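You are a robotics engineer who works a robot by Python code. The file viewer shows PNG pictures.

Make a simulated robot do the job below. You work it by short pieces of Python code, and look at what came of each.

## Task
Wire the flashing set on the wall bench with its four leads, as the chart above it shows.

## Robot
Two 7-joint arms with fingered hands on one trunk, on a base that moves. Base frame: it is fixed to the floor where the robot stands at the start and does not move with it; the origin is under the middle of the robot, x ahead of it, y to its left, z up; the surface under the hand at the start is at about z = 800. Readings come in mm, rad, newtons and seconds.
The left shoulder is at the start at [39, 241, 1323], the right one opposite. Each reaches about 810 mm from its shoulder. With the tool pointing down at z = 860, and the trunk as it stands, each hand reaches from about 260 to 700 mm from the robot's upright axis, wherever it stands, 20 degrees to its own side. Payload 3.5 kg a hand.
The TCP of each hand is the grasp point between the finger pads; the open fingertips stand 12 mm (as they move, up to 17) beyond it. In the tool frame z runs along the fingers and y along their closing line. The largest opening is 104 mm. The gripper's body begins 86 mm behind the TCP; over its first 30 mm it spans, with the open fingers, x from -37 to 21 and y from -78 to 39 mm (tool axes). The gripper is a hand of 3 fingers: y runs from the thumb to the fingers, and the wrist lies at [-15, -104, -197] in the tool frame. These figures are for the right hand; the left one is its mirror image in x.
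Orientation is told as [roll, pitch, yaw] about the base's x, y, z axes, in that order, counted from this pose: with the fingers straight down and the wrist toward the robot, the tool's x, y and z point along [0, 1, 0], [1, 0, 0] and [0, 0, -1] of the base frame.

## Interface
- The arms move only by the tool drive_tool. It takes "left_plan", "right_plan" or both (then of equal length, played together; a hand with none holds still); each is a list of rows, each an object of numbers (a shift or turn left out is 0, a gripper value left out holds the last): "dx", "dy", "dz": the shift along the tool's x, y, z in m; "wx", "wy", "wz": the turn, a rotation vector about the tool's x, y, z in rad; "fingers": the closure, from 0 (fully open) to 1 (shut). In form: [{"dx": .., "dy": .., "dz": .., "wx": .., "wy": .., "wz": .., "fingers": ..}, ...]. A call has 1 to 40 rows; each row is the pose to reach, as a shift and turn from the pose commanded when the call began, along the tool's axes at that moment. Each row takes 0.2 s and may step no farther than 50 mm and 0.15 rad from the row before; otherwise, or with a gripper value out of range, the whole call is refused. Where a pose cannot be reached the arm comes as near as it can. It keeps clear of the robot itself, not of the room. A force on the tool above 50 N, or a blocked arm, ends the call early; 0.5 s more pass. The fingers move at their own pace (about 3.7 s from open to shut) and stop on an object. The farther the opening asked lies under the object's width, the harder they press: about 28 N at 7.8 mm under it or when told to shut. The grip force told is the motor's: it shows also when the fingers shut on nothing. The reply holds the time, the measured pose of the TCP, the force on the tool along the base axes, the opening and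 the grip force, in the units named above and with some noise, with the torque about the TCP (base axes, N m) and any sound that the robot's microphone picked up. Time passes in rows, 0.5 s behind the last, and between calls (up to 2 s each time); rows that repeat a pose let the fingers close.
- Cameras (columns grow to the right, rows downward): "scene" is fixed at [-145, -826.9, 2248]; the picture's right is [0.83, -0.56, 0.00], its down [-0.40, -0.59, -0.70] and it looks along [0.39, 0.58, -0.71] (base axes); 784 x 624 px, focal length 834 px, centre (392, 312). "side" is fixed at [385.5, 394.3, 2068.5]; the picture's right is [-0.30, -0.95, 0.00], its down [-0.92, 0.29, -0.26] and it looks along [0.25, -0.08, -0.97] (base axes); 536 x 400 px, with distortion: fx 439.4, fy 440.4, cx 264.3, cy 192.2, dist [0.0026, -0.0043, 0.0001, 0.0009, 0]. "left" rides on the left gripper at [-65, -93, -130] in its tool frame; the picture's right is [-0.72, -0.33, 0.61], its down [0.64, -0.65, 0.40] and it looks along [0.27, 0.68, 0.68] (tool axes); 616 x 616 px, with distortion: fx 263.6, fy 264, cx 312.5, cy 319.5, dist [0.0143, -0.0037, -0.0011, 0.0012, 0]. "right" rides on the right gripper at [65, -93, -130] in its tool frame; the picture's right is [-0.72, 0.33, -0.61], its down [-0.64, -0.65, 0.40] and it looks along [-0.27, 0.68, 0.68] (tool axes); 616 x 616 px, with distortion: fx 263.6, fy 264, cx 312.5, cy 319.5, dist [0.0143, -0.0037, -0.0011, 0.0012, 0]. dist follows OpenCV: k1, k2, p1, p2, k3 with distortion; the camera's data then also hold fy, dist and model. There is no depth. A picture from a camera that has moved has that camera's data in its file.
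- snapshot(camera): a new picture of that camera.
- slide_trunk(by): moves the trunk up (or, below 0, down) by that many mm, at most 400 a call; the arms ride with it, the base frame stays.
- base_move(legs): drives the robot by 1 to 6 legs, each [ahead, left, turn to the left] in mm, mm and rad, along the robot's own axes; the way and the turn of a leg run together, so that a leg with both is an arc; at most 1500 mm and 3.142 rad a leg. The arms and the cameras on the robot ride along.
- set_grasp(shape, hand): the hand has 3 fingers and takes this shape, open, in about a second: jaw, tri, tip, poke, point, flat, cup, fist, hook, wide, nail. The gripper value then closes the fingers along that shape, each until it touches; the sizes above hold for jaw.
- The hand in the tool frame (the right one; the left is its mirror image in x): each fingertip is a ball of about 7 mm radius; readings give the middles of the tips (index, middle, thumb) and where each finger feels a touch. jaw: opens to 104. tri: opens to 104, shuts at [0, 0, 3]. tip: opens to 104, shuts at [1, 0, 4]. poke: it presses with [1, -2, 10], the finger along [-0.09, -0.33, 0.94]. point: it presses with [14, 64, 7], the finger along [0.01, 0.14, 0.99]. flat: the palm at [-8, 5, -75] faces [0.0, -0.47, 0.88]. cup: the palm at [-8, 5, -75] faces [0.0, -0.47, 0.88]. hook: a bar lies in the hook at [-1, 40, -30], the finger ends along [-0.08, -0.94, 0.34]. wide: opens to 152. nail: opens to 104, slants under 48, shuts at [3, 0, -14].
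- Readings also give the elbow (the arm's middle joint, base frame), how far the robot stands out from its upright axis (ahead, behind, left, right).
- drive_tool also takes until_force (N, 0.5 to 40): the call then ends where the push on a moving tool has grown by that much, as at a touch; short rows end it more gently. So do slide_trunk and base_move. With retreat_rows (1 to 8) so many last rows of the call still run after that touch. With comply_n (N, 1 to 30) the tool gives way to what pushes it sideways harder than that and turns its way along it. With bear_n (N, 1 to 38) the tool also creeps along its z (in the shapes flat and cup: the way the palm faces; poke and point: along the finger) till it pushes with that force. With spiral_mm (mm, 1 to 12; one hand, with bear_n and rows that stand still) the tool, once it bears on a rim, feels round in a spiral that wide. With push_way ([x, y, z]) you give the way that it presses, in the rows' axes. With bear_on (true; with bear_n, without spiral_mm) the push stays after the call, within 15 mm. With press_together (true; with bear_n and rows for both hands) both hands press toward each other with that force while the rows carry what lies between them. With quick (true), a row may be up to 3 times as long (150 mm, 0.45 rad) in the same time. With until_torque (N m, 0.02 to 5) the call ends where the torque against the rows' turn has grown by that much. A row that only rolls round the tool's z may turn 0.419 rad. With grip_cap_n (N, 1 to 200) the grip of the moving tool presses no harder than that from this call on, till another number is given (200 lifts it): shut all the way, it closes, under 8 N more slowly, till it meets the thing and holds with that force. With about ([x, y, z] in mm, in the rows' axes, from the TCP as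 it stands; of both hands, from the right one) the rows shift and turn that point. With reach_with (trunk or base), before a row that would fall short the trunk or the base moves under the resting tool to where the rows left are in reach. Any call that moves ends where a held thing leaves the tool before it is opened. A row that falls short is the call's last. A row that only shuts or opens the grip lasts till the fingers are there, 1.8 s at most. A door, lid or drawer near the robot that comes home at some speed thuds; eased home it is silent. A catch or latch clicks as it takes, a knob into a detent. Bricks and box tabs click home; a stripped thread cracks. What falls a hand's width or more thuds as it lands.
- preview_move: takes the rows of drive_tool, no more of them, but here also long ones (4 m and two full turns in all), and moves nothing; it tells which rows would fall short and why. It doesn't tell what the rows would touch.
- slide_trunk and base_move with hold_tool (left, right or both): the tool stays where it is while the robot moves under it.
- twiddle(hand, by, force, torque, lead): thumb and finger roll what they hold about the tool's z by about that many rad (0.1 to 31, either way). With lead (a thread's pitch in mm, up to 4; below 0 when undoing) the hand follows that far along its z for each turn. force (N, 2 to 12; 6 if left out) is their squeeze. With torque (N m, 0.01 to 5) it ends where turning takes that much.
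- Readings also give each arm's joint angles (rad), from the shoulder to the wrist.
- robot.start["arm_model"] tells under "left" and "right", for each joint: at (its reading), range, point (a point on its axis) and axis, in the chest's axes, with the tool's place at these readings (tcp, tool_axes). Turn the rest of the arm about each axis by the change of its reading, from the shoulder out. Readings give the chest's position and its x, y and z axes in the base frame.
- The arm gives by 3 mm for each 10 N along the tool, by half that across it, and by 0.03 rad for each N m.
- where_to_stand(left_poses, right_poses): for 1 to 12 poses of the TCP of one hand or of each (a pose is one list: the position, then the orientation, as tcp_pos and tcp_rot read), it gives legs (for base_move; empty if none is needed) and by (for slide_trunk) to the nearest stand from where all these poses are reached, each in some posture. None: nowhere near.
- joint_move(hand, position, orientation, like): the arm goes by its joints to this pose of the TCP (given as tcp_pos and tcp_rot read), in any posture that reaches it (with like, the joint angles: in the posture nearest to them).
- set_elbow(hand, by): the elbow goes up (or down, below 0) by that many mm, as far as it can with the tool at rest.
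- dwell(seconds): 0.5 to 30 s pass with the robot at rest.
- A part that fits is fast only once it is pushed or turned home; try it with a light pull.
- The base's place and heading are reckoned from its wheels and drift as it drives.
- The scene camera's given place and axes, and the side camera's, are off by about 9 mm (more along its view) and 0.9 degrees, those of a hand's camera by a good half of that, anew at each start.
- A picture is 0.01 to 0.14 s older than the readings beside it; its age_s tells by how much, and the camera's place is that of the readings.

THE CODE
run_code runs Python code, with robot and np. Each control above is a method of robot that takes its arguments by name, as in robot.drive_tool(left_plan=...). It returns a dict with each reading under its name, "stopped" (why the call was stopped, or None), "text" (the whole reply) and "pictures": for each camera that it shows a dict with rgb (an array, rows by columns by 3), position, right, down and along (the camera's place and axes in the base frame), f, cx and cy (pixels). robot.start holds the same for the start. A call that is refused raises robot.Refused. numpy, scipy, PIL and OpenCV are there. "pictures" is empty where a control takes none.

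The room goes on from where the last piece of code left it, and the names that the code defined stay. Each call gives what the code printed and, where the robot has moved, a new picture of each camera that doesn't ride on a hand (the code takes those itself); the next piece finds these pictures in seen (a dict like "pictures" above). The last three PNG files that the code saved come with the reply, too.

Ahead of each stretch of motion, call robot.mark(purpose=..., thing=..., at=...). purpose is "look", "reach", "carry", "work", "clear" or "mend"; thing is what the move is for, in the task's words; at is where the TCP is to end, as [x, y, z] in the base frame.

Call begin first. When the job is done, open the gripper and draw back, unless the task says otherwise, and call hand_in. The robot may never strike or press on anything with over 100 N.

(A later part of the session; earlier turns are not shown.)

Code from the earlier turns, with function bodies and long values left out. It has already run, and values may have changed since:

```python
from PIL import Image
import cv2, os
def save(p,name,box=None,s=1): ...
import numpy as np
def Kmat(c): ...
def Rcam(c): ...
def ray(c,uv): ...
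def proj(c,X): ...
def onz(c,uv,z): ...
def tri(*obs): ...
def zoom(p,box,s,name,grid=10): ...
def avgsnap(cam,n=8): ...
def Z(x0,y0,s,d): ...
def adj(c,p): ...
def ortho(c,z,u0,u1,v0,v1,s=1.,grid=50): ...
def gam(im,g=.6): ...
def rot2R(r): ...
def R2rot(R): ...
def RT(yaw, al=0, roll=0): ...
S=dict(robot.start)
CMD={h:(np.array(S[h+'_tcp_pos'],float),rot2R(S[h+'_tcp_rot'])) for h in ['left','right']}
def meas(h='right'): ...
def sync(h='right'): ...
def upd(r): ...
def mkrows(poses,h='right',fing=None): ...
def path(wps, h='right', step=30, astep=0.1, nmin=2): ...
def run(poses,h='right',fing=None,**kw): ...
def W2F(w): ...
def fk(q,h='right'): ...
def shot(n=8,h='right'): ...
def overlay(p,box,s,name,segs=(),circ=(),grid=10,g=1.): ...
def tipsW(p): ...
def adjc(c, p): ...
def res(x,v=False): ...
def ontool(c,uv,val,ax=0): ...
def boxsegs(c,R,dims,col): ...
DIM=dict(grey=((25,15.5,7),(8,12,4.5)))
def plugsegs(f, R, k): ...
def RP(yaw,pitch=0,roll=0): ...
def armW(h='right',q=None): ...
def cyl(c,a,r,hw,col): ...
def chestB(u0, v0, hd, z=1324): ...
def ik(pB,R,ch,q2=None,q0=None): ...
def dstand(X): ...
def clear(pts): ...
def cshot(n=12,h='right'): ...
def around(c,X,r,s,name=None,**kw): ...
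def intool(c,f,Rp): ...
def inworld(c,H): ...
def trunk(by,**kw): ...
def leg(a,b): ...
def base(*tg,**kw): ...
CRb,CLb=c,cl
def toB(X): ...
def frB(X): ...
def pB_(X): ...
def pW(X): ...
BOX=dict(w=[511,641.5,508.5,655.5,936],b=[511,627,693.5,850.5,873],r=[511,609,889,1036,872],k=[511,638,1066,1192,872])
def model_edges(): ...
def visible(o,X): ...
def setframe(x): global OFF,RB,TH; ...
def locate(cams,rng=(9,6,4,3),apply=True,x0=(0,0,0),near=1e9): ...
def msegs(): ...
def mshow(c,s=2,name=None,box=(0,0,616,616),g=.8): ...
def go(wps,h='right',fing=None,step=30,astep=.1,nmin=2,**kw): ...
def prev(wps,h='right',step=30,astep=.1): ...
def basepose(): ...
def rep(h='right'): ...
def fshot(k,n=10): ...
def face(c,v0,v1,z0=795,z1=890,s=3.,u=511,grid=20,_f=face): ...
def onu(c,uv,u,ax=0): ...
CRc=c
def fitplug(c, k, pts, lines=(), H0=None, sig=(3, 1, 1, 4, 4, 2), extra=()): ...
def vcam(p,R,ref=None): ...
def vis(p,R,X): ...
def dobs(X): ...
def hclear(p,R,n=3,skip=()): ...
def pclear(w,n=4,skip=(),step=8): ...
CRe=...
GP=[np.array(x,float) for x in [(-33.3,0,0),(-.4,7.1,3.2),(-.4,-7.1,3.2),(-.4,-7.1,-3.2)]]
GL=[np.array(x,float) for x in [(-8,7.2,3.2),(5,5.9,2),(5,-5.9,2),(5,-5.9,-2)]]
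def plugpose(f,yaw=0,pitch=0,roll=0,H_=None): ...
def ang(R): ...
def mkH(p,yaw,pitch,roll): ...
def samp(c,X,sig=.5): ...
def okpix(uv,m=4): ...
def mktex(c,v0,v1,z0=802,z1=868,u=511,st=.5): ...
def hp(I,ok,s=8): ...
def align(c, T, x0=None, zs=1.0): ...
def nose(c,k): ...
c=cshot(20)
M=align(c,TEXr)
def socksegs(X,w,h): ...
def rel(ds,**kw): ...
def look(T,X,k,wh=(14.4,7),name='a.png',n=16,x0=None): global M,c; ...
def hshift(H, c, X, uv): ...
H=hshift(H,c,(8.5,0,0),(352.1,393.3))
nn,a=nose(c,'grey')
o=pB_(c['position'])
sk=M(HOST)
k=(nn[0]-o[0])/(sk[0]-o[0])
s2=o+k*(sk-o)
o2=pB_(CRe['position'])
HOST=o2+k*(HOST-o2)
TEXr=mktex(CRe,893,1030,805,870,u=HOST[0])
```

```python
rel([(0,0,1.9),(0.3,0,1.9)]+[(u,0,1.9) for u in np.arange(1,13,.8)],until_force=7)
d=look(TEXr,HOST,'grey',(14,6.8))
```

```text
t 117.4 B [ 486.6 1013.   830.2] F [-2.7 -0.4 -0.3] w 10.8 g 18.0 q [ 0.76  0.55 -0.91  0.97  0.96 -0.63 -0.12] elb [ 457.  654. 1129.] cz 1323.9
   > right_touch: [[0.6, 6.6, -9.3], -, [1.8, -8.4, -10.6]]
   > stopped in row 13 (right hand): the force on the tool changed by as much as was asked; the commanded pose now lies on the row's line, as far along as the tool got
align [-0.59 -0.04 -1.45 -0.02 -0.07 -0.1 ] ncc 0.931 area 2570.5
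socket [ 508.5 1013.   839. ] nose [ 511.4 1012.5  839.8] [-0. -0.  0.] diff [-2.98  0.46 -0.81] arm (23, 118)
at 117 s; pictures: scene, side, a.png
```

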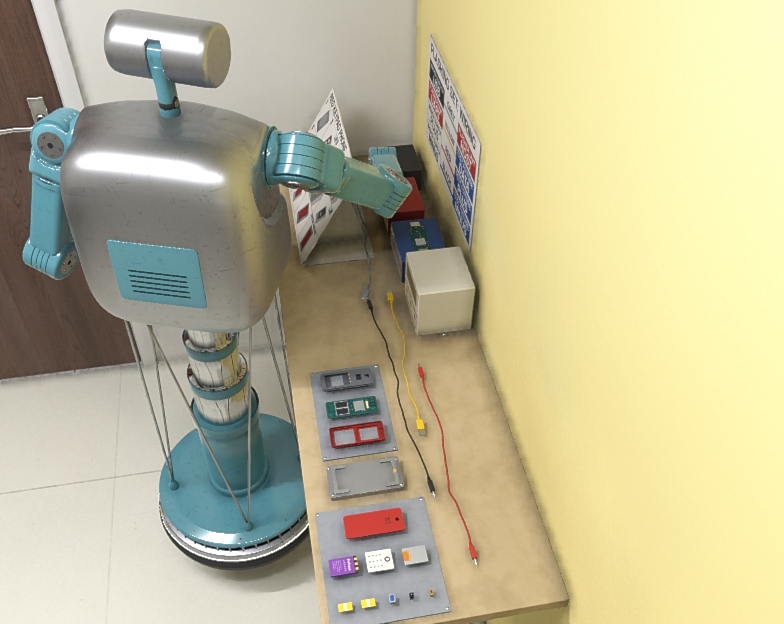

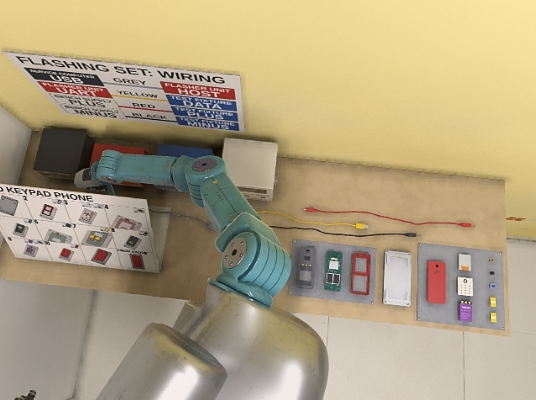

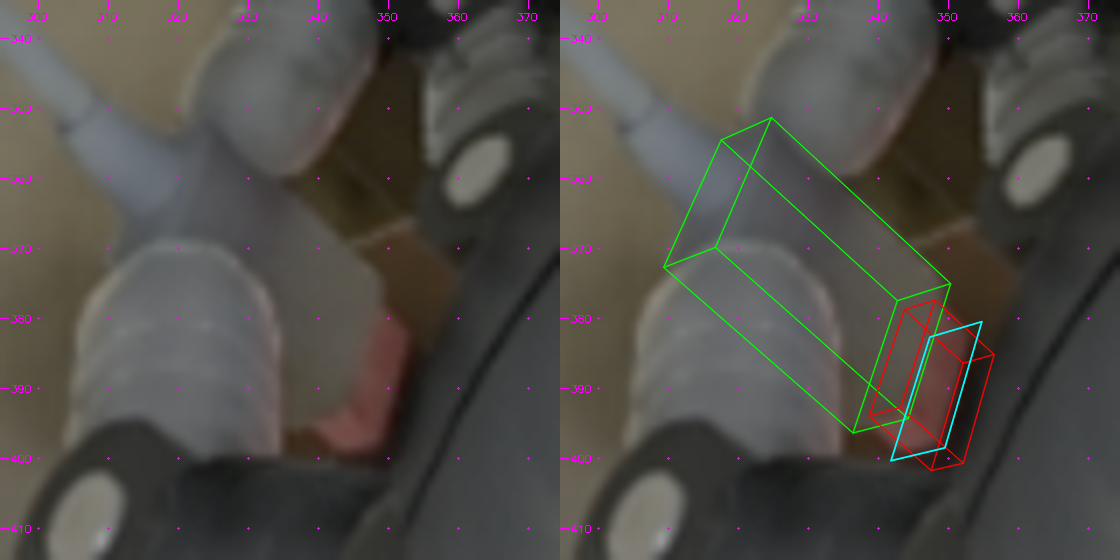

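```python
def press(N,rows=8,**kw):
    R=CMD['right'][1];return run([CMD['right']]*rows,bear_n=N,push_way=[float(x) for x in R.T@frB((1,0,0))],**kw)
press(12,grip_cap_n=24)
d=look(TEXr,HOST,'grey',(14,6.8))
```

```text
t 119.1 B [ 489.  1012.2  830.7] F [-11.4  -2.9   2.8] w 10.3 g 23.8 q [ 0.76  0.54 -0.91  0.94  0.98 -0.62 -0.16] elb [ 457.  652. 1128.] cz 1324.2
   > meanF B [-9.1 -2.6  1.4]
   > right_touch: [[3.5, 7.6, -8.4], -, [1.7, -9.0, -9.8]]
align [-0.04  0.07 -1.96  0.07 -0.06 -0.04] ncc 0.934 area 2517.0
socket [ 509.  1013.1  838.6] nose [ 514.9 1012.3  838.9] [-0.   0.   0.1] diff [-5.96  0.76 -0.36] arm (24, 118)
at 119 s; pictures: scene, side, a.png
```

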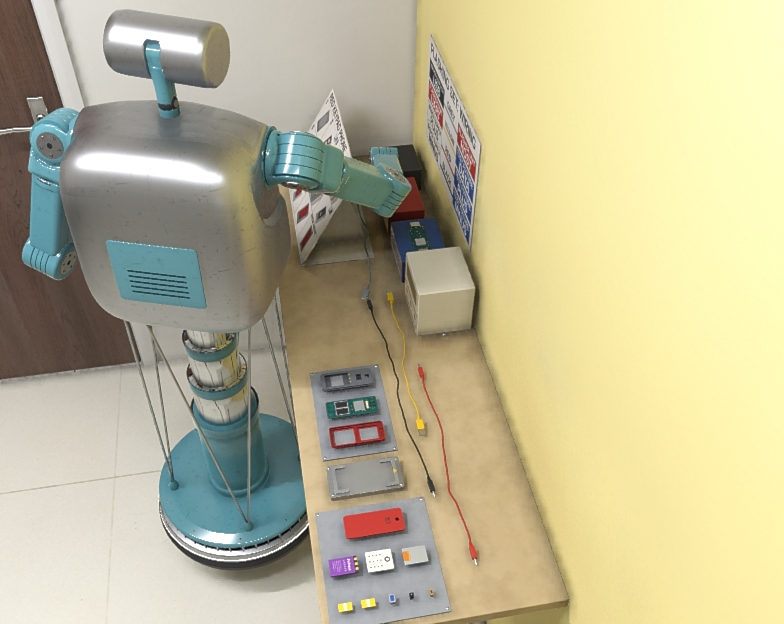

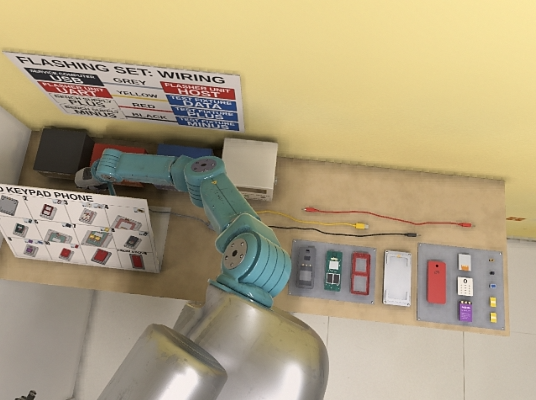

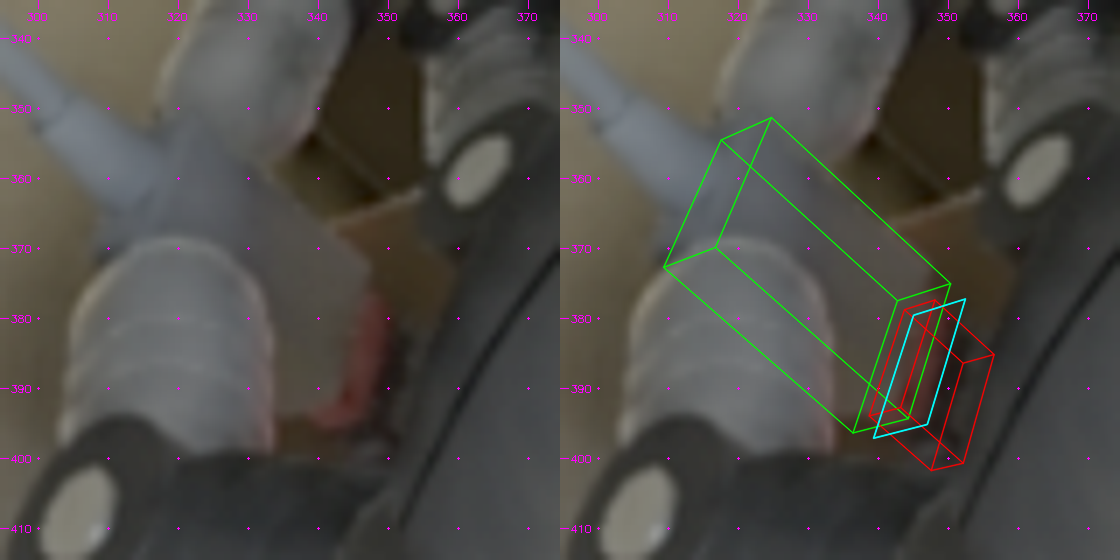

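```python
def press(N,rows=8,d=(0,0,0),**kw):
    p,R=CMD['right'];return run([(p+frB(d),R)]*rows,bear_n=N,push_way=[float(x) for x in R.T@frB((1,0,0))],**kw)
press(18,d=(0,-.5,.4),grip_cap_n=28);print(S['right_fingertips'],toB(S['right_ft_torque']))
d=look(TEXr,HOST,'grey',(14,6.8))
```

```text
t 120.9 B [ 494.7 1013.3  830.4] F [-17.4   1.5  -1.1] w 10.3 g 28.1 q [ 0.77  0.54 -0.91  0.92  1.01 -0.62 -0.21] elb [ 459.  654. 1130.] cz 1322.9
   > meanF B [-14.9   1.   -0.2]
   > right_touch: [[-0.1, 6.7, -10.5], [-16.9, 22.2, -30.8], [4.0, -8.4, -14.5]]
   > heard: snap
[[3.3, 12.1, -13.8], [-8.8, -1.9, -58.7], [4.3, -13.5, -15.1]] [ 0.093 -0.442  0.18 ]
align [ 0.38  0.08  0.02  0.02  0.02 -0.07] ncc 0.94 area 2586.0
socket [ 509.4 1013.1  840.5] nose [ 519.5 1013.7  841.9] [ 0.7 -0.3  0.4] diff [-10.06  -0.63  -1.37] arm (26, 116)
at 121 s; pictures: scene, side, a.png
```

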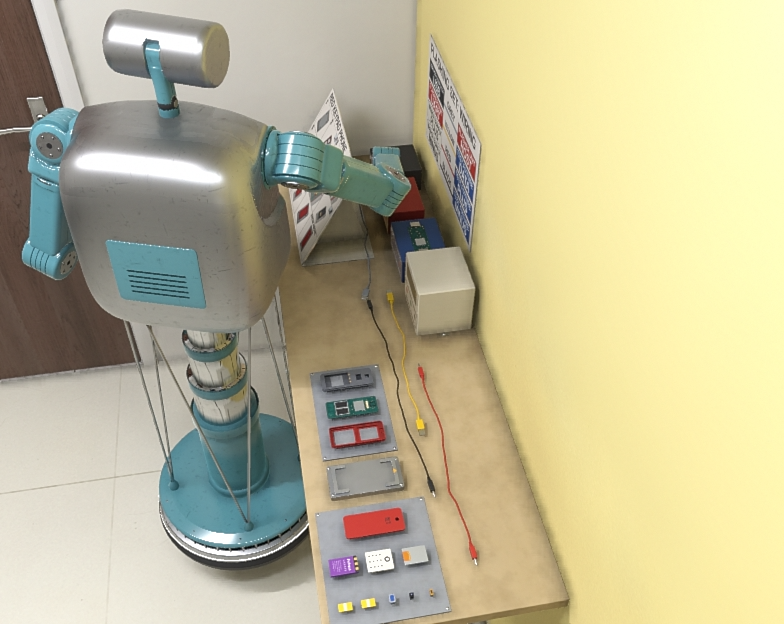

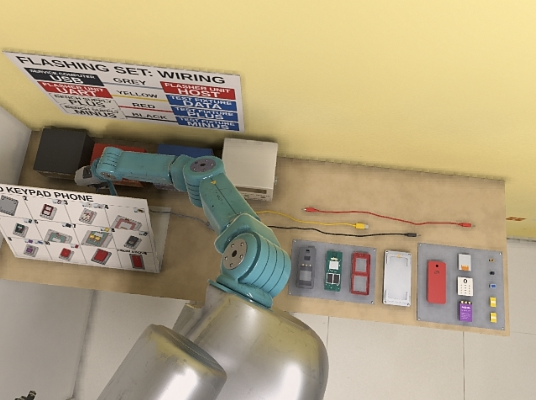

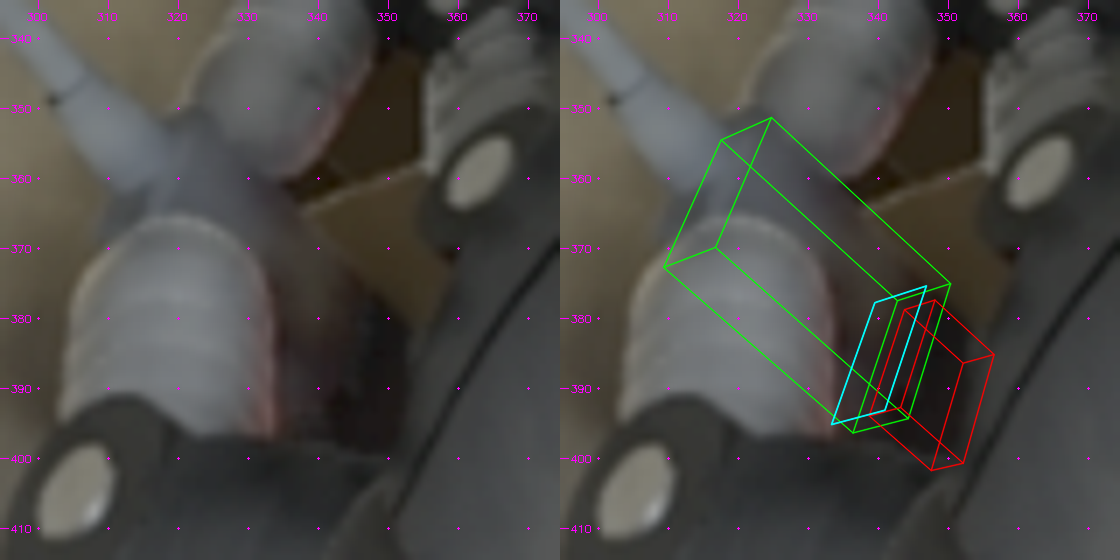

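```python
def tug(N=3,rows=5):
    p,R=CMD['right'];return run([(p,R)]*rows,bear_n=N,push_way=[float(x) for x in R.T@frB((-1,0,0))])
tug()
d=look(TEXr,HOST,'grey',(14,6.8),n=40)
def stretch(im,lo=1,hi=99): a,b=np.percentile(im,[lo,hi]);return np.clip((im-a)/(b-a)*255,0,255).astype(np.uint8)
Image.fromarray(np.hstack([stretch(face(c,1060,1200,795,880,s=5,u=509)),cv2.resize(gam(c['rgb'][200:400,250:450],.6),(425,425),interpolation=cv2.INTER_CUBIC)])).save('b.png')
```

```text
t 122.2 B [ 491.6 1012.4  831.4] F [ 5.8  2.4 -3.1] w 9.2 g 28.2 q [ 0.75  0.55 -0.9   0.96  0.96 -0.63 -0.14] elb [ 461.  650. 1130.] cz 1323.4
   > meanF B [-1.1  3.1 -2.3]
   > right_touch: [[0.1, 6.3, -8.7], -, [0.0, -8.0, -11.4]]
align [-1.51  0.91 -1.05  0.09 -0.02 -0.01] ncc 0.936 area 2453.75
socket [ 507.5 1013.9  839.5] nose [ 514.8 1012.2  840.2] [-0.1 -0.2  0.2] diff [-7.34  1.71 -0.75] arm (25, 119)
at 122 s; pictures: scene, side, a.png, b.png
```

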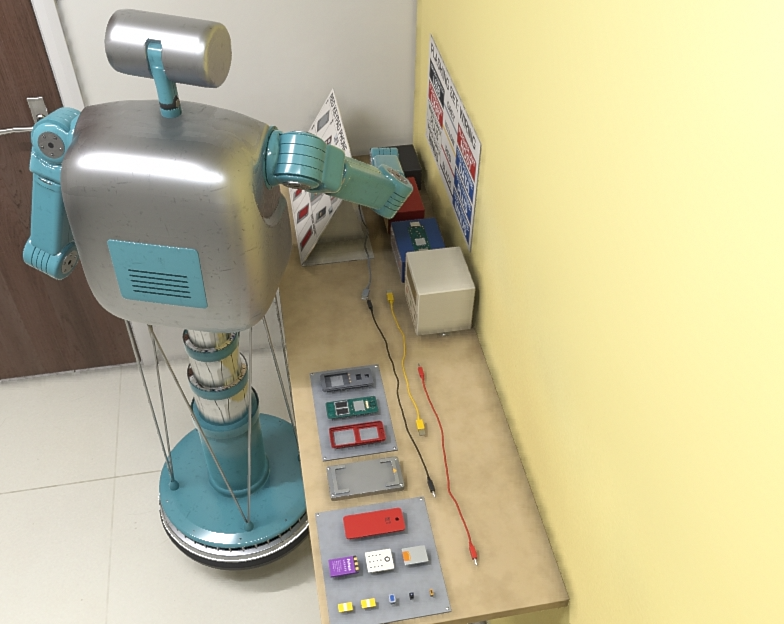

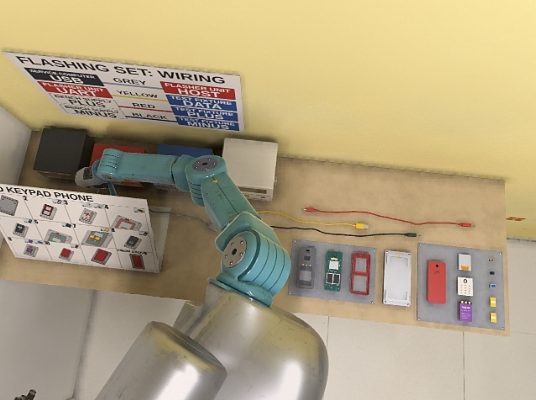

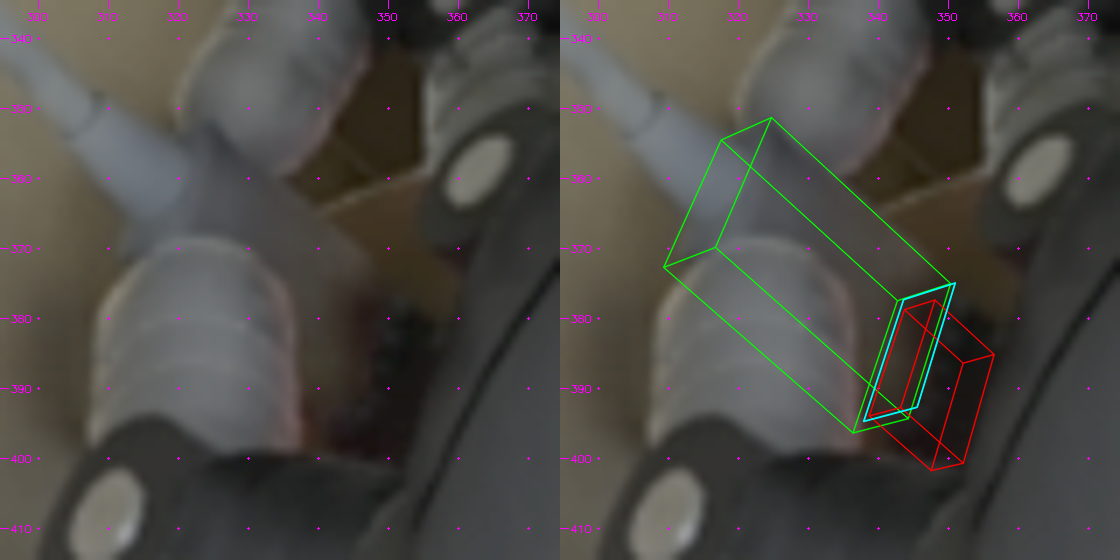

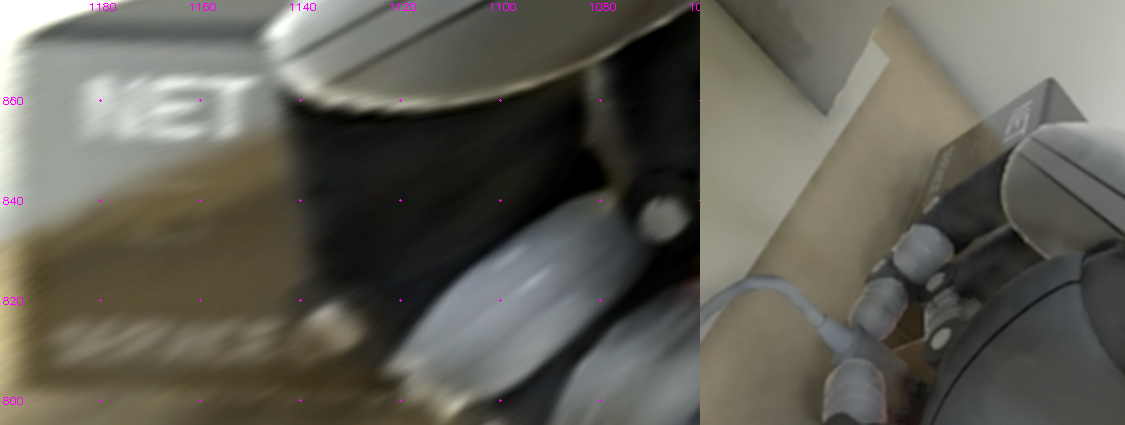

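```python
robot.mark(purpose='clear',thing='grey plug in HOST',at=pW((470,800,880)).round().tolist())
for k_ in BOX: BOX[k_][0]=509.5
BOX['r'][4]=BOX['k'][4]=873.5;BOX['b'][4]=874
run([CMD['right']],fing=W2F(27));sync()
sc=fshot('scene',16);X=onu(sc,(367,294),804,2);print(X)
w=[((491,1013,850),RT(93,0)),((484,975,858),RT(100,0)),((478,850,865),RT(96,0)),((455,770,880),RT(85,2))];print(pclear(w,5,skip=('nose',)))
if prev(w,step=16):
    go(w,step=16)
    c=cshot(16);locate([('right',c)],rng=(6,4,3),apply=False);sc=fshot('scene',16);CRf=c
    Image.fromarray(np.hstack([around(c,pW(X),70,6,g=.8,grid=20),around(sc,pW(X),35,12)])).save('a.png')
```

```text
t 124.6 B [ 491.9 1012.4  831.1] F [ 0.6  0.5 -0.7] w 28.0 g 0.1 q [ 0.76  0.55 -0.9   0.96  0.97 -0.62 -0.15] elb [ 457.  652. 1130.] cz 1323.1
   > meanF B [-0.1  0.  -0.2]
[417.002 666.884 804.   ]
[(1, ('mPIP', 'boxr')), (3, ('mDIP', 'boxr')), (8, ('tIP', 'boxr')), (11, ('thenar', 'boxr')), (13, ('knuck', 'boxr'))]
t 128.8 B [451.9 770.3 880.3] F [ 0.4 -0.1  0. ] w 28.0 g 0.0 q [-0.15  1.22 -0.52  2.1   0.34 -0.66  0.78] elb [ 529.  430. 1204.] cz 1323.1
locate du,dv,deg [-0.4 -0.8] -0.05 n 384 med 0.53
at 129 s; pictures: scene, side, a.png
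```

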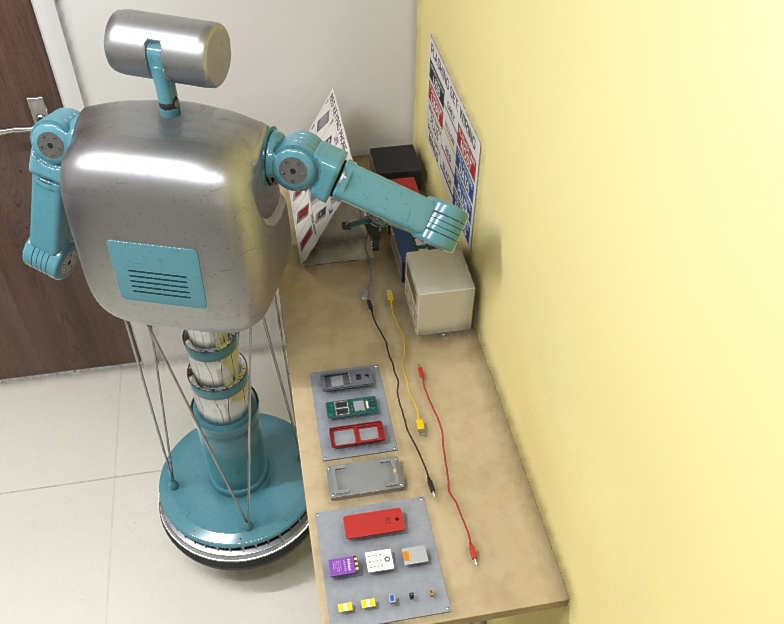

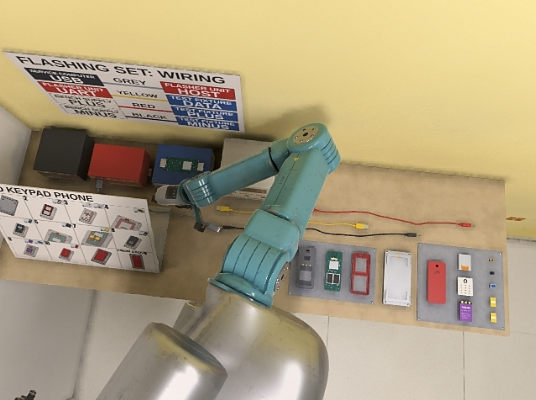

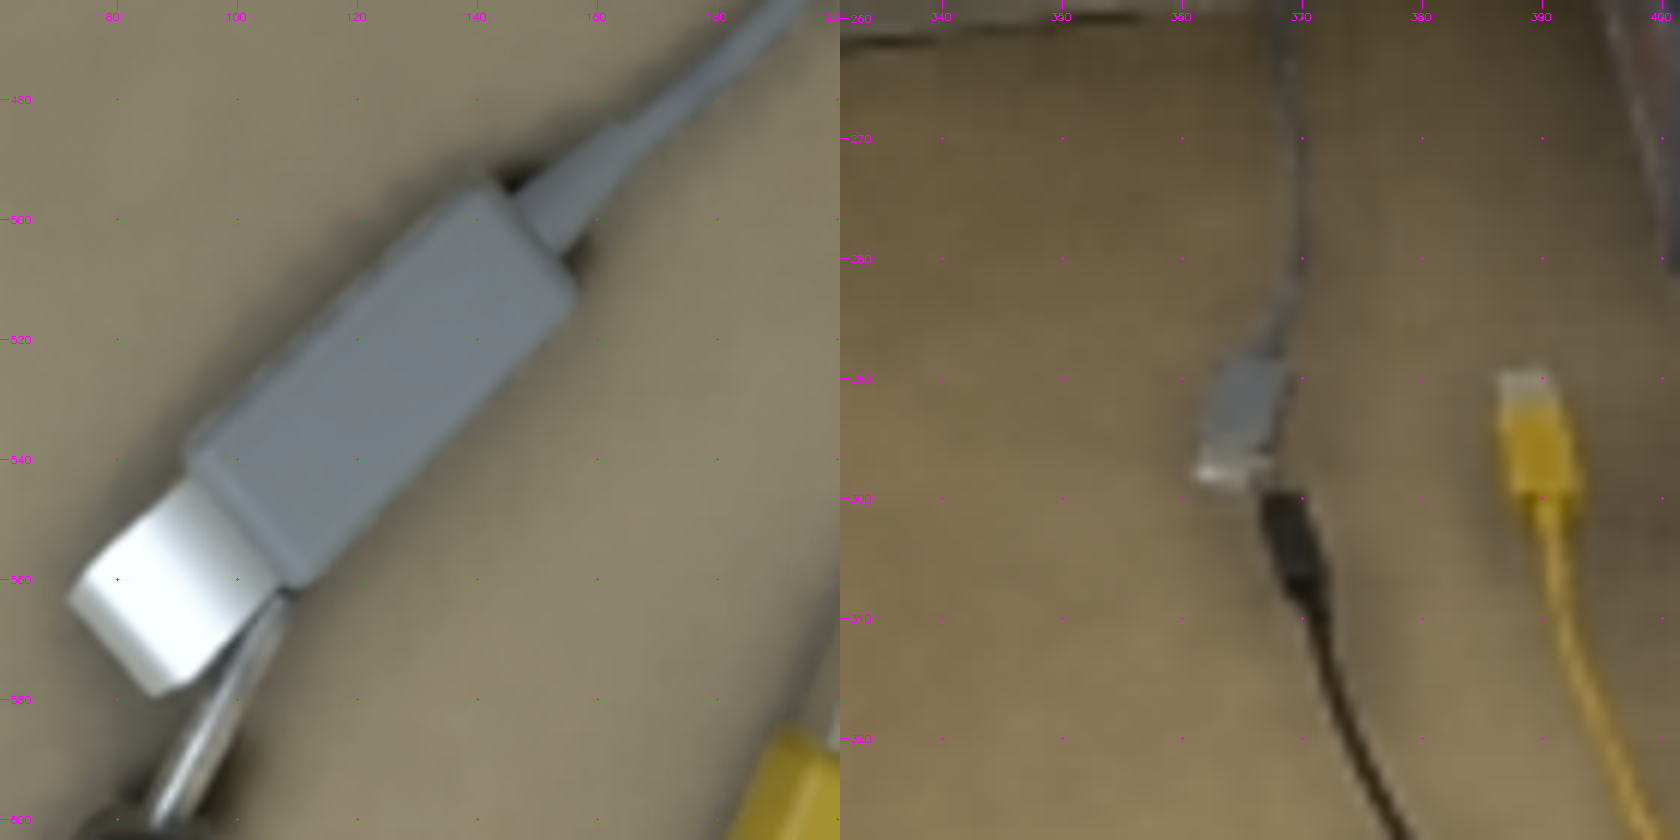

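```python
Q=np.array([onu(c,uv,806.7,2) for uv in [(140.5,491.5),(157.3,513),(110.5,562.5),(92.5,538)]]);print(Q,onu(c,(73.5,561),805.5,2),onu(c,(89,578),805.5,2))
fr=(Q[2]+Q[3])/2;rr=(Q[0]+Q[1])/2;d=fr-rr;yw=np.degrees(np.arctan2(d[1],d[0]));print(fr,np.linalg.norm(d),yw)
def top(c,cen,r=30,z=807,s=10,grid=10):
    us=np.arange(cen[0]+r,cen[0]-r,-1/s);vs=np.arange(cen[1]+r,cen[1]-r,-1/s);U,V=np.meshgrid(us,vs,indexing='ij')
    uv=proj(c,pW(np.c_[U.ravel(),V.ravel(),np.full(U.size,z)])).reshape(*U.shape,2).astype(np.float32);im=cv2.remap(gam(c['rgb'],.75),uv[...,0],uv[...,1],cv2.INTER_CUBIC)
    for u in range(int(np.ceil(us[-1]/grid))*grid,int(us[0])+1,grid):
        y=int(round((us[0]-u)*s));cv2.putText(im,str(u),(2,y+4),0,0.35,(255,0,255),1)
        for v in range(int(np.ceil(vs[-1]/grid))*grid,int(vs[0])+1,grid):
            cv2.circle(im,(int(round((vs[0]-v)*s)),y),1,(255,0,255),-1);cv2.putText(im,str(v),(int((vs[0]-v)*s)-10,10),0,0.35,(255,0,255),1)
    return im
def grasp_pose(fr,yw,al=4,back=20.3,zc=804,dyaw=0):
    Rg=RT(yw+90+dyaw,al);pin=np.r_[np.array(fr[:2])-back*np.array([np.cos(np.radians(yw)),np.sin(np.radians(yw))]),zc]
    return pin-toB(Rg@np.array([3,-.3,-11.])),Rg
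t,Rg=grasp_pose(fr,yw);print(t,hclear(t,Rg,6,('nose',)))
for q2 in (0.3,0,-.3,-.6,-.9):
    q,e,pts=ik(t,Rg,chestB(*basepose(),1324),q2,[-.3,.6,-.5,1.8,0,-.9,2]);print(q.round(2),round(e),pts[3].round(),pts[5].round(),clear(pts))
w=[((430,700,865),RT(35,4)),(np.r_[t[:2],830],Rg)];print(pclear(w,skip=('nose',)),prev(w))
Image.fromarray(np.hstack([top(CRb,(468,645),z=z_,s=8) for z_ in (811,)]+[top(CRc,(468,645),z=811,s=8),top(CRc,(415,630),z=811,s=8)])).save('a.png')
```

```text
[[408.927 684.671 806.7  ]
 [423.617 678.541 806.7  ]
 [414.738 654.961 806.7  ]
 [400.589 661.383 806.7  ]] [399.169 651.986 805.5  ] [409.772 647.934 805.5  ]
[407.664 658.172 806.7  ] 24.964979600088558 -110.17138774129879
[413.649 673.594 793.236] [(-2, 'tIP', 'table'), (4, 'iDIP', 'table'), (6, 'cam', 'stand'), (14, 'mPIP', 'table'), (21, 'iPIP', 'table'), (25, 'mDIP', 'table')]
[-0.28 -0.35  0.24  1.9  -0.89 -1.36  1.33] 0 [ 149.  489. 1044.] [315. 708. 991.] (70, 334)
[-0.32 -0.06 -0.    1.9  -0.7  -1.59  1.55] 0 [ 219.  449. 1032.] [315. 708. 991.] (70, 333)
[-0.26  0.3  -0.3   1.9  -0.4  -1.79  1.88] 0 [ 318.  432. 1038.] [315. 708. 991.] (70, 318)
[-0.12  0.57 -0.6   1.9  -0.11 -1.88  2.2 ] 0 [ 396.  450. 1060.] [315. 708. 991.] (70, 296)
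[ 0.08  0.74 -0.9   1.9   0.12 -1.88  2.46] 0 [ 446.  479. 1085.] [315. 708. 991.] (70, 272)
[(8, ('cam', 'stand')), (35, ('iPIP', 'boxb')), (35, ('tIP', 'table')), (39, ('iPIP', 'boxw'))] True
at 129 s; pictures: scene, side, a.png
```

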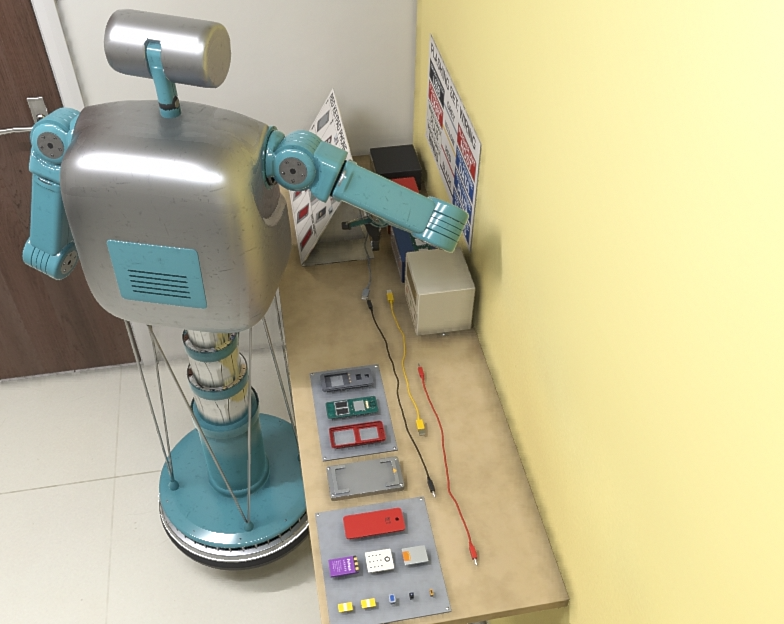

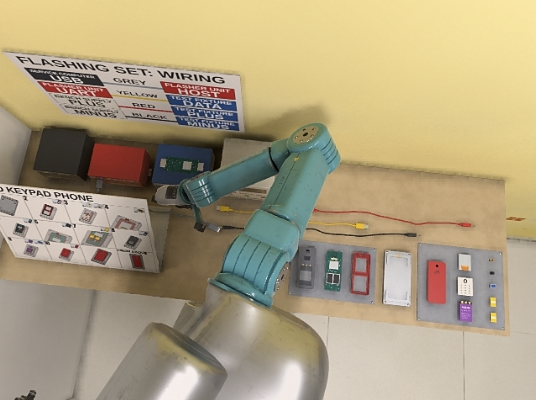

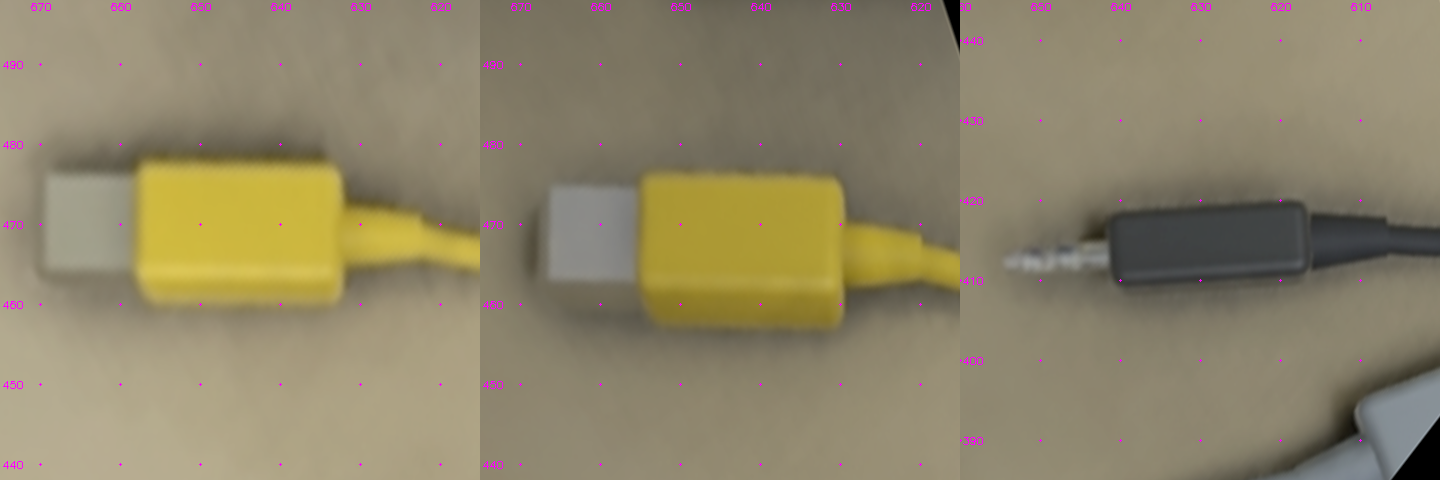

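```python
DIM.update(grey=((25,15,7),(8.3,11.7,4)),yellow=((25,15,11),(11.7,11.7,7.5)),banana=((25,9.5,9.5),(13,3.5,3.5)))
t,Rg=grasp_pose(fr,yw,al=2,dyaw=2);print(t,hclear(t,Rg,4,('nose',)))
robot.mark(purpose='reach',thing='grey lead, second plug',at=pW(t).round().tolist())
w=[((430,700,865),RT(40,2)),(np.r_[t[:2],828],Rg),(np.r_[t[:2],806],Rg)];print(pclear(w,skip=('nose',)))
def pregrasp_view(fr,yw,k,name='a.png'):
    global c
    c=cshot(12);f=pW(np.r_[fr[:2],800+DIM[k][0][2]/2]);print('tcp',pB_(c['tcp'][0]).round(1),'plug in tool',intool(c,f,RP(yw))[0])
    Image.fromarray(np.hstack([around(c,f-RP(yw)[:,0]*10,42,7,None,g=.7,segs=sg) for sg in ((),plugsegs(f,RP(yw),k))])).save(name)
if prev(w,step=12,astep=.09):
    go(w,step=12,astep=.09);pregrasp_view(fr,yw,'grey')
```

```text
[413.894 673.92  793.111] [(-2, 'tIP', 'table'), (4, 'iDIP', 'table'), (12, 'cam', 'stand'), (13, 'mPIP', 'table')]
[(11, ('tIP', 'table')), (12, ('cam', 'stand')), (17, ('iDIP', 'table')), (26, ('mPIP', 'table'))]
t 133.9 B [411.3 674.2 806.7] F [ 0.6 -0.5  0.2] w 28.0 g 0.0 q [-0.31  0.28 -0.28  1.98 -0.46 -1.78  1.83] elb [ 312.  420. 1038.] cz 1322.9
tcp [412.  674.6 805.4] plug in tool [-16.853   0.912   2.536]
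at 134 s; pictures: scene, side, a.png
```

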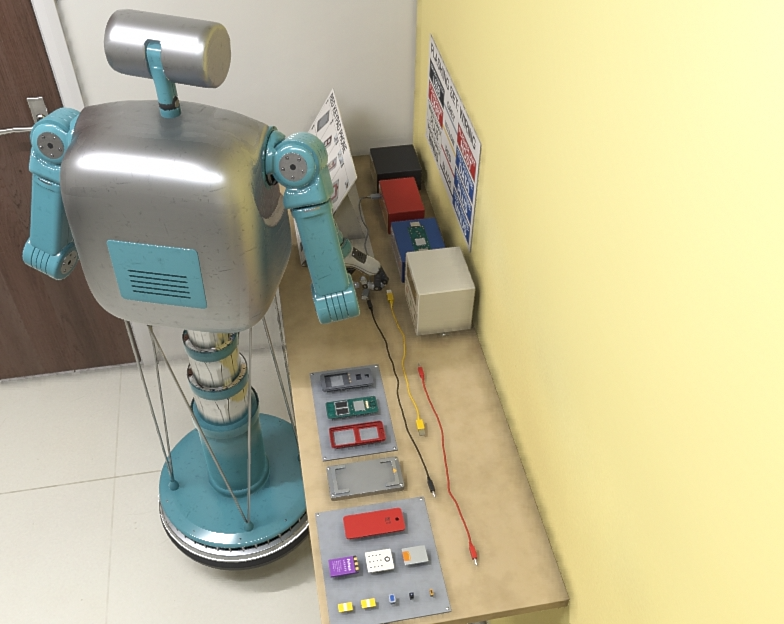

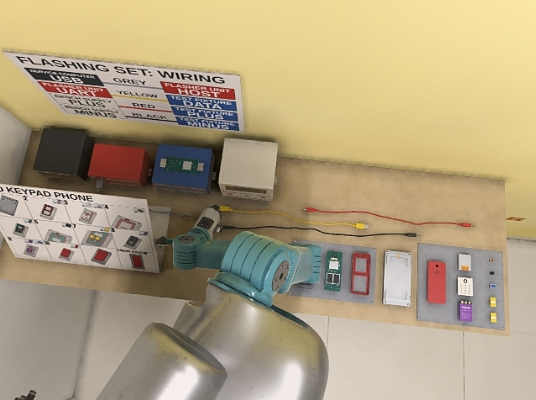

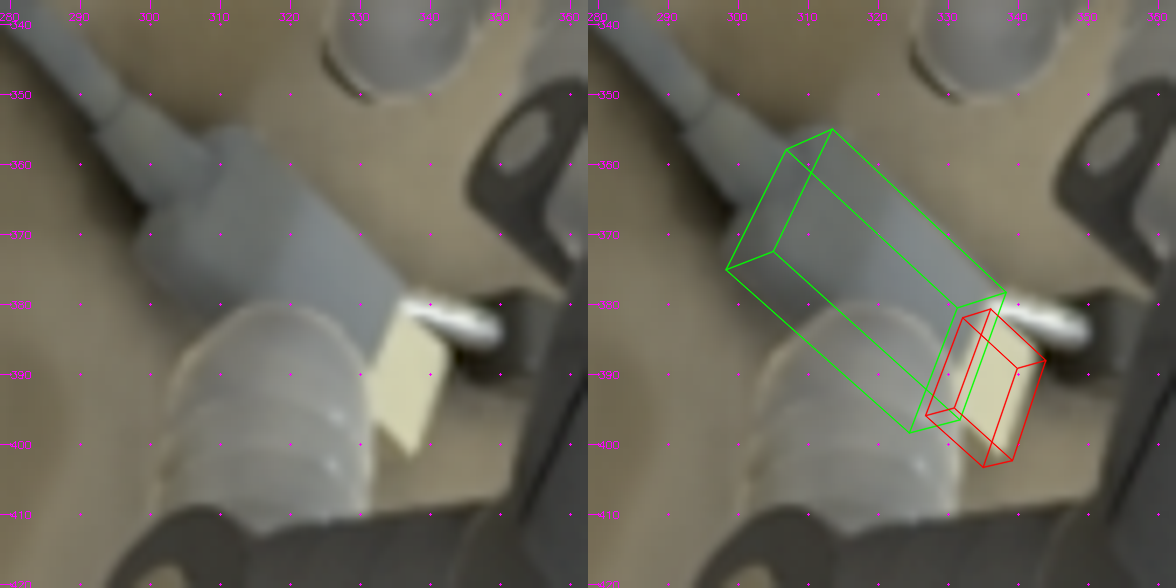

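```python
def descend(dx,dy,ztouch=793.2):
    p,R=CMD['right'];d=toB(R@np.array([dx,dy,0]));z=c['tcp'][0][2]-ztouch
    rel([(d[0]*.6,d[1]*.6,-z*.2),(d[0],d[1],-z*.5),(d[0],d[1],-(z-3))]+[(d[0],d[1],-(z-3)-k) for k in np.arange(1.2,8,1.2)],until_force=2.5)
descend(1.0,.9);pregrasp_view(fr,yw,'grey')
```

```text
t 136.4 B [411.8 673.8 793.5] F [ 0.4 -0.2  2.1] w 27.7 g 0.0 q [-0.31  0.27 -0.28  1.92 -0.46 -1.74  1.85] elb [ 311.  421. 1040.] cz 1323.0
   > right_touch: [[6.5, 17.3, -7.0], -, -]
   > stopped in row 9 (right hand): the force on the tool changed by as much as was asked; the commanded pose now lies on the row's line, as far along as the tool got
tcp [411.9 675.3 793.3] plug in tool [-17.989   1.194  -9.494]
at 136 s; pictures: scene, side, a.png
```

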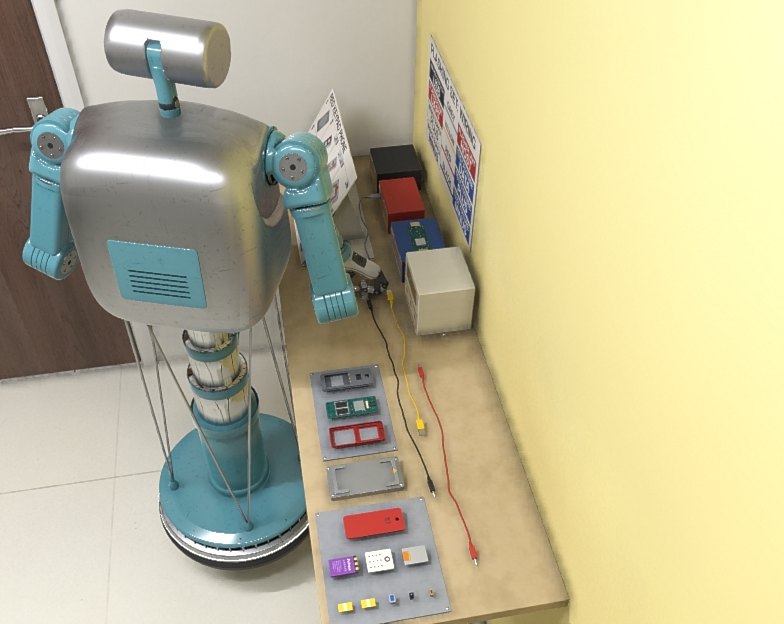

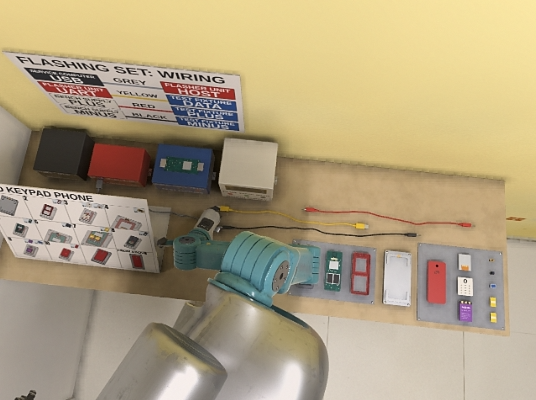

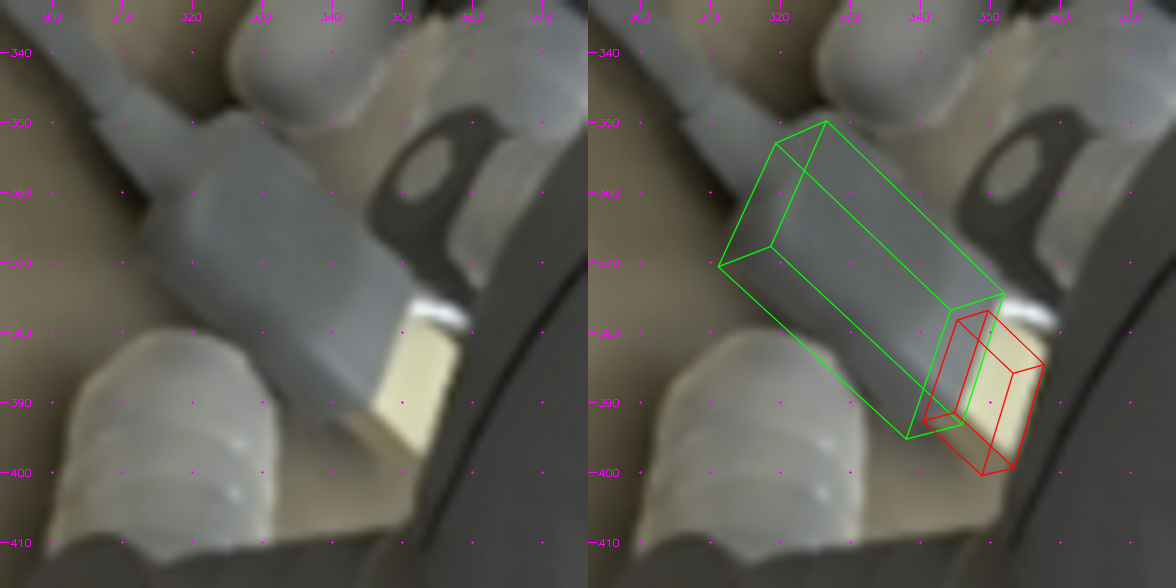

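```python
def close(dx=0,dy=0,w0=27):
    p,R=CMD['right'];run([(p+R@np.array([dx,dy,0]),R)]*6,fing=[None]*2+[1.0]*4,bear_n=3,grip_cap_n=5)
close(0,1.5);c=cshot(10);ca=c
robot.mark(purpose='carry',thing='grey lead, second plug, to the service computer USB',at=pW((480,1110,830)).round().tolist())
pB=pB_(CMD['right'][0])
go([(pB+[0,0,12],Rg),(pB+[1,1,35],RT(-14,2))],step=8,grip_cap_n=12)
c=cshot(12)
Image.fromarray(np.hstack([overlay(k,(295,335,370,410),8,None,g=.6) for k in (ca,c)])).save('a.png')
```

```text
t 138.6 B [413.  674.2 792.7] F [0.8 0.2 3.6] w 12.3 g 5.2 q [-0.31  0.27 -0.28  1.92 -0.46 -1.73  1.85] elb [ 311.  421. 1040.] cz 1323.0
   > meanF B [ 0.3 -0.3  2.6]
   > right_touch: [[2.7, 11.8, -9.7], -, [2.1, -9.2, -14.0]]
t 140.5 B [414.  675.7 827.3] F [ 0.   0.1 -0.6] w 10.9 g 12.2 q [-0.33  0.3  -0.27  2.06 -0.45 -1.8   1.76] elb [ 318.  414. 1042.] cz 1322.9
   > right_touch: [[1.2, 7.3, -9.3], -, [0.8, -8.7, -10.7]]
at 140 s; pictures: scene, side, a.png
```

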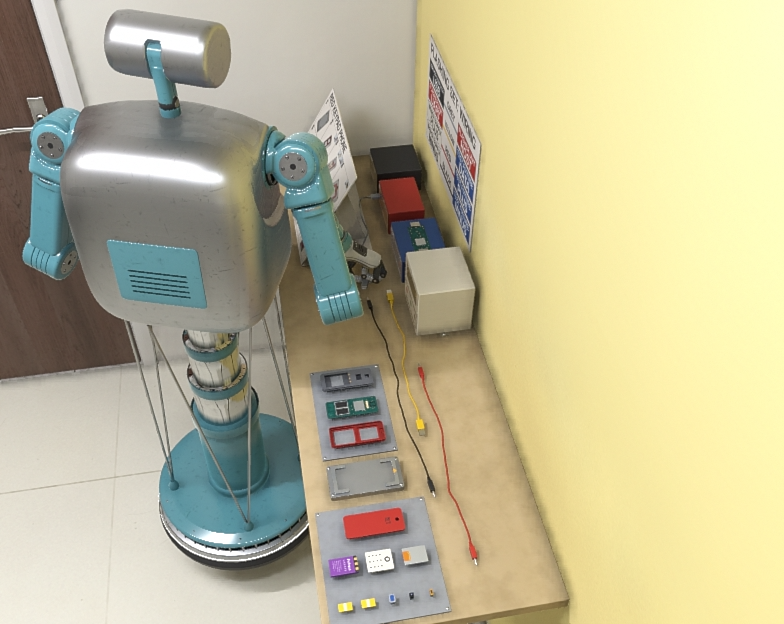

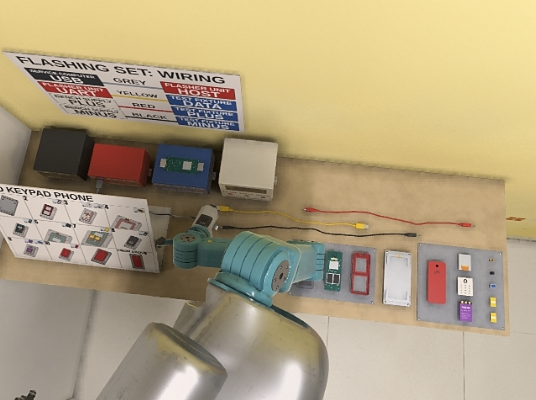

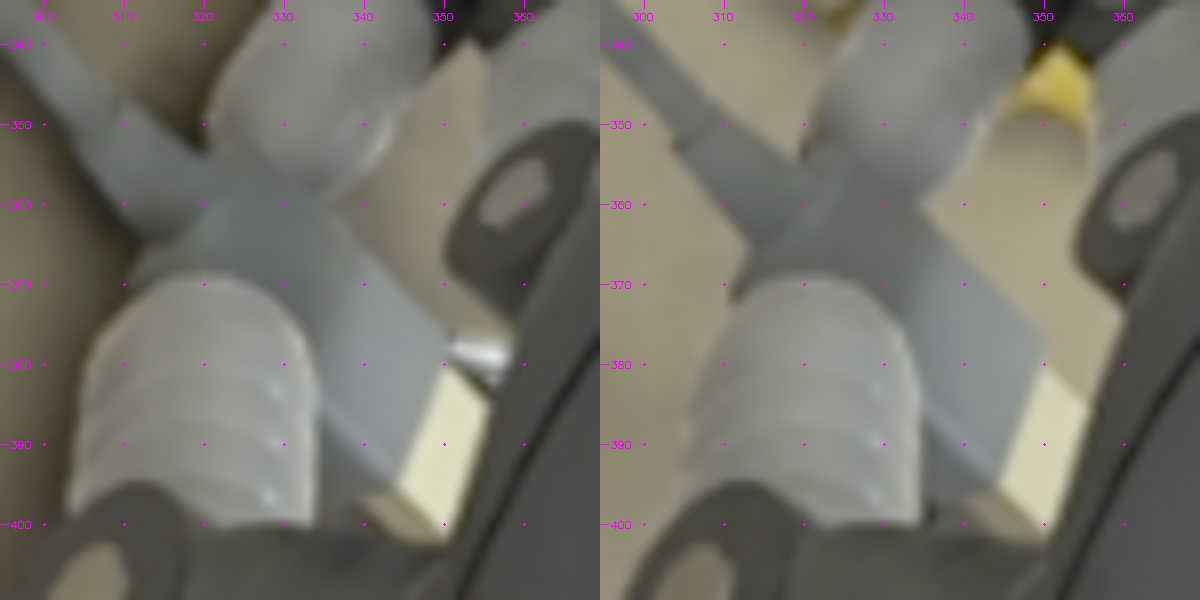

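```python
Hf=fitplug(c,'grey',list(zip(GP,[(306.3,351),(350.3,377.8),(344,395.5),(337.5,397.3)])),list(zip(GL,[(341,366.5),(354,383.7),(347.5,398.7),(345,401)])))
w=[((440,700,858),RT(40,2)),((462,735,868),RT(93,1))];print(pclear(w))
if prev(w,step=12,astep=.09):
    go(w,step=12,astep=.09)
    b=basepose();base((24,b[1]+110,70))
    c=cshot(12);locate([('right',c)],rng=(12,8,6,4,3));print(basepose(),pB_(c['tcp'][0]));mshow(c,1,'a.png')
```

```text
fit [ 0.3 -2.3 -1.3 -6.2 -5.5  1.4] cost 16.8 [-16.698  -2.309 -11.295]
[(22, ('nose', 'boxb')), (25, ('cam', 'stand')), (29, ('iPIP', 'boxb')), (33, ('tIP', 'table'))]
t 145.5 B [462.6 733.5 868.6] F [ 0.2 -0.2 -0.4] w 10.8 g 11.7 q [-0.27  1.36 -0.54  2.05  0.32 -0.41  0.79] elb [ 542.  421. 1241.] cz 1322.8
   > right_touch: [[0.0, 7.6, -9.8], -, [0.7, -9.1, -11.3]]
t 147.0 B [464.7 841.6 867.8] F [-1.4  0.2 -0.5] w 10.8 g 12.1 q [-0.27  1.36 -0.54  2.05  0.32 -0.41  0.79] elb [ 543.  531. 1242.] cz 1321.6
   > right_touch: [[0.2, 6.7, -9.0], -, [-0.6, -8.5, -11.1]]
   base [ 31.8 674.   70.2] left B [ -82. 1079.  961.] out [417.0, 240.0, 392.0, 602.0]
locate du,dv,deg [-0.2  0.3] 0.06 n 205 med 0.45
(np.float64(31.86292765419347), np.float64(674.1982142635428), np.float64(70.12345108505843)) [464.619 841.047 867.803]
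at 147 s; pictures: scene, side, a.png
```

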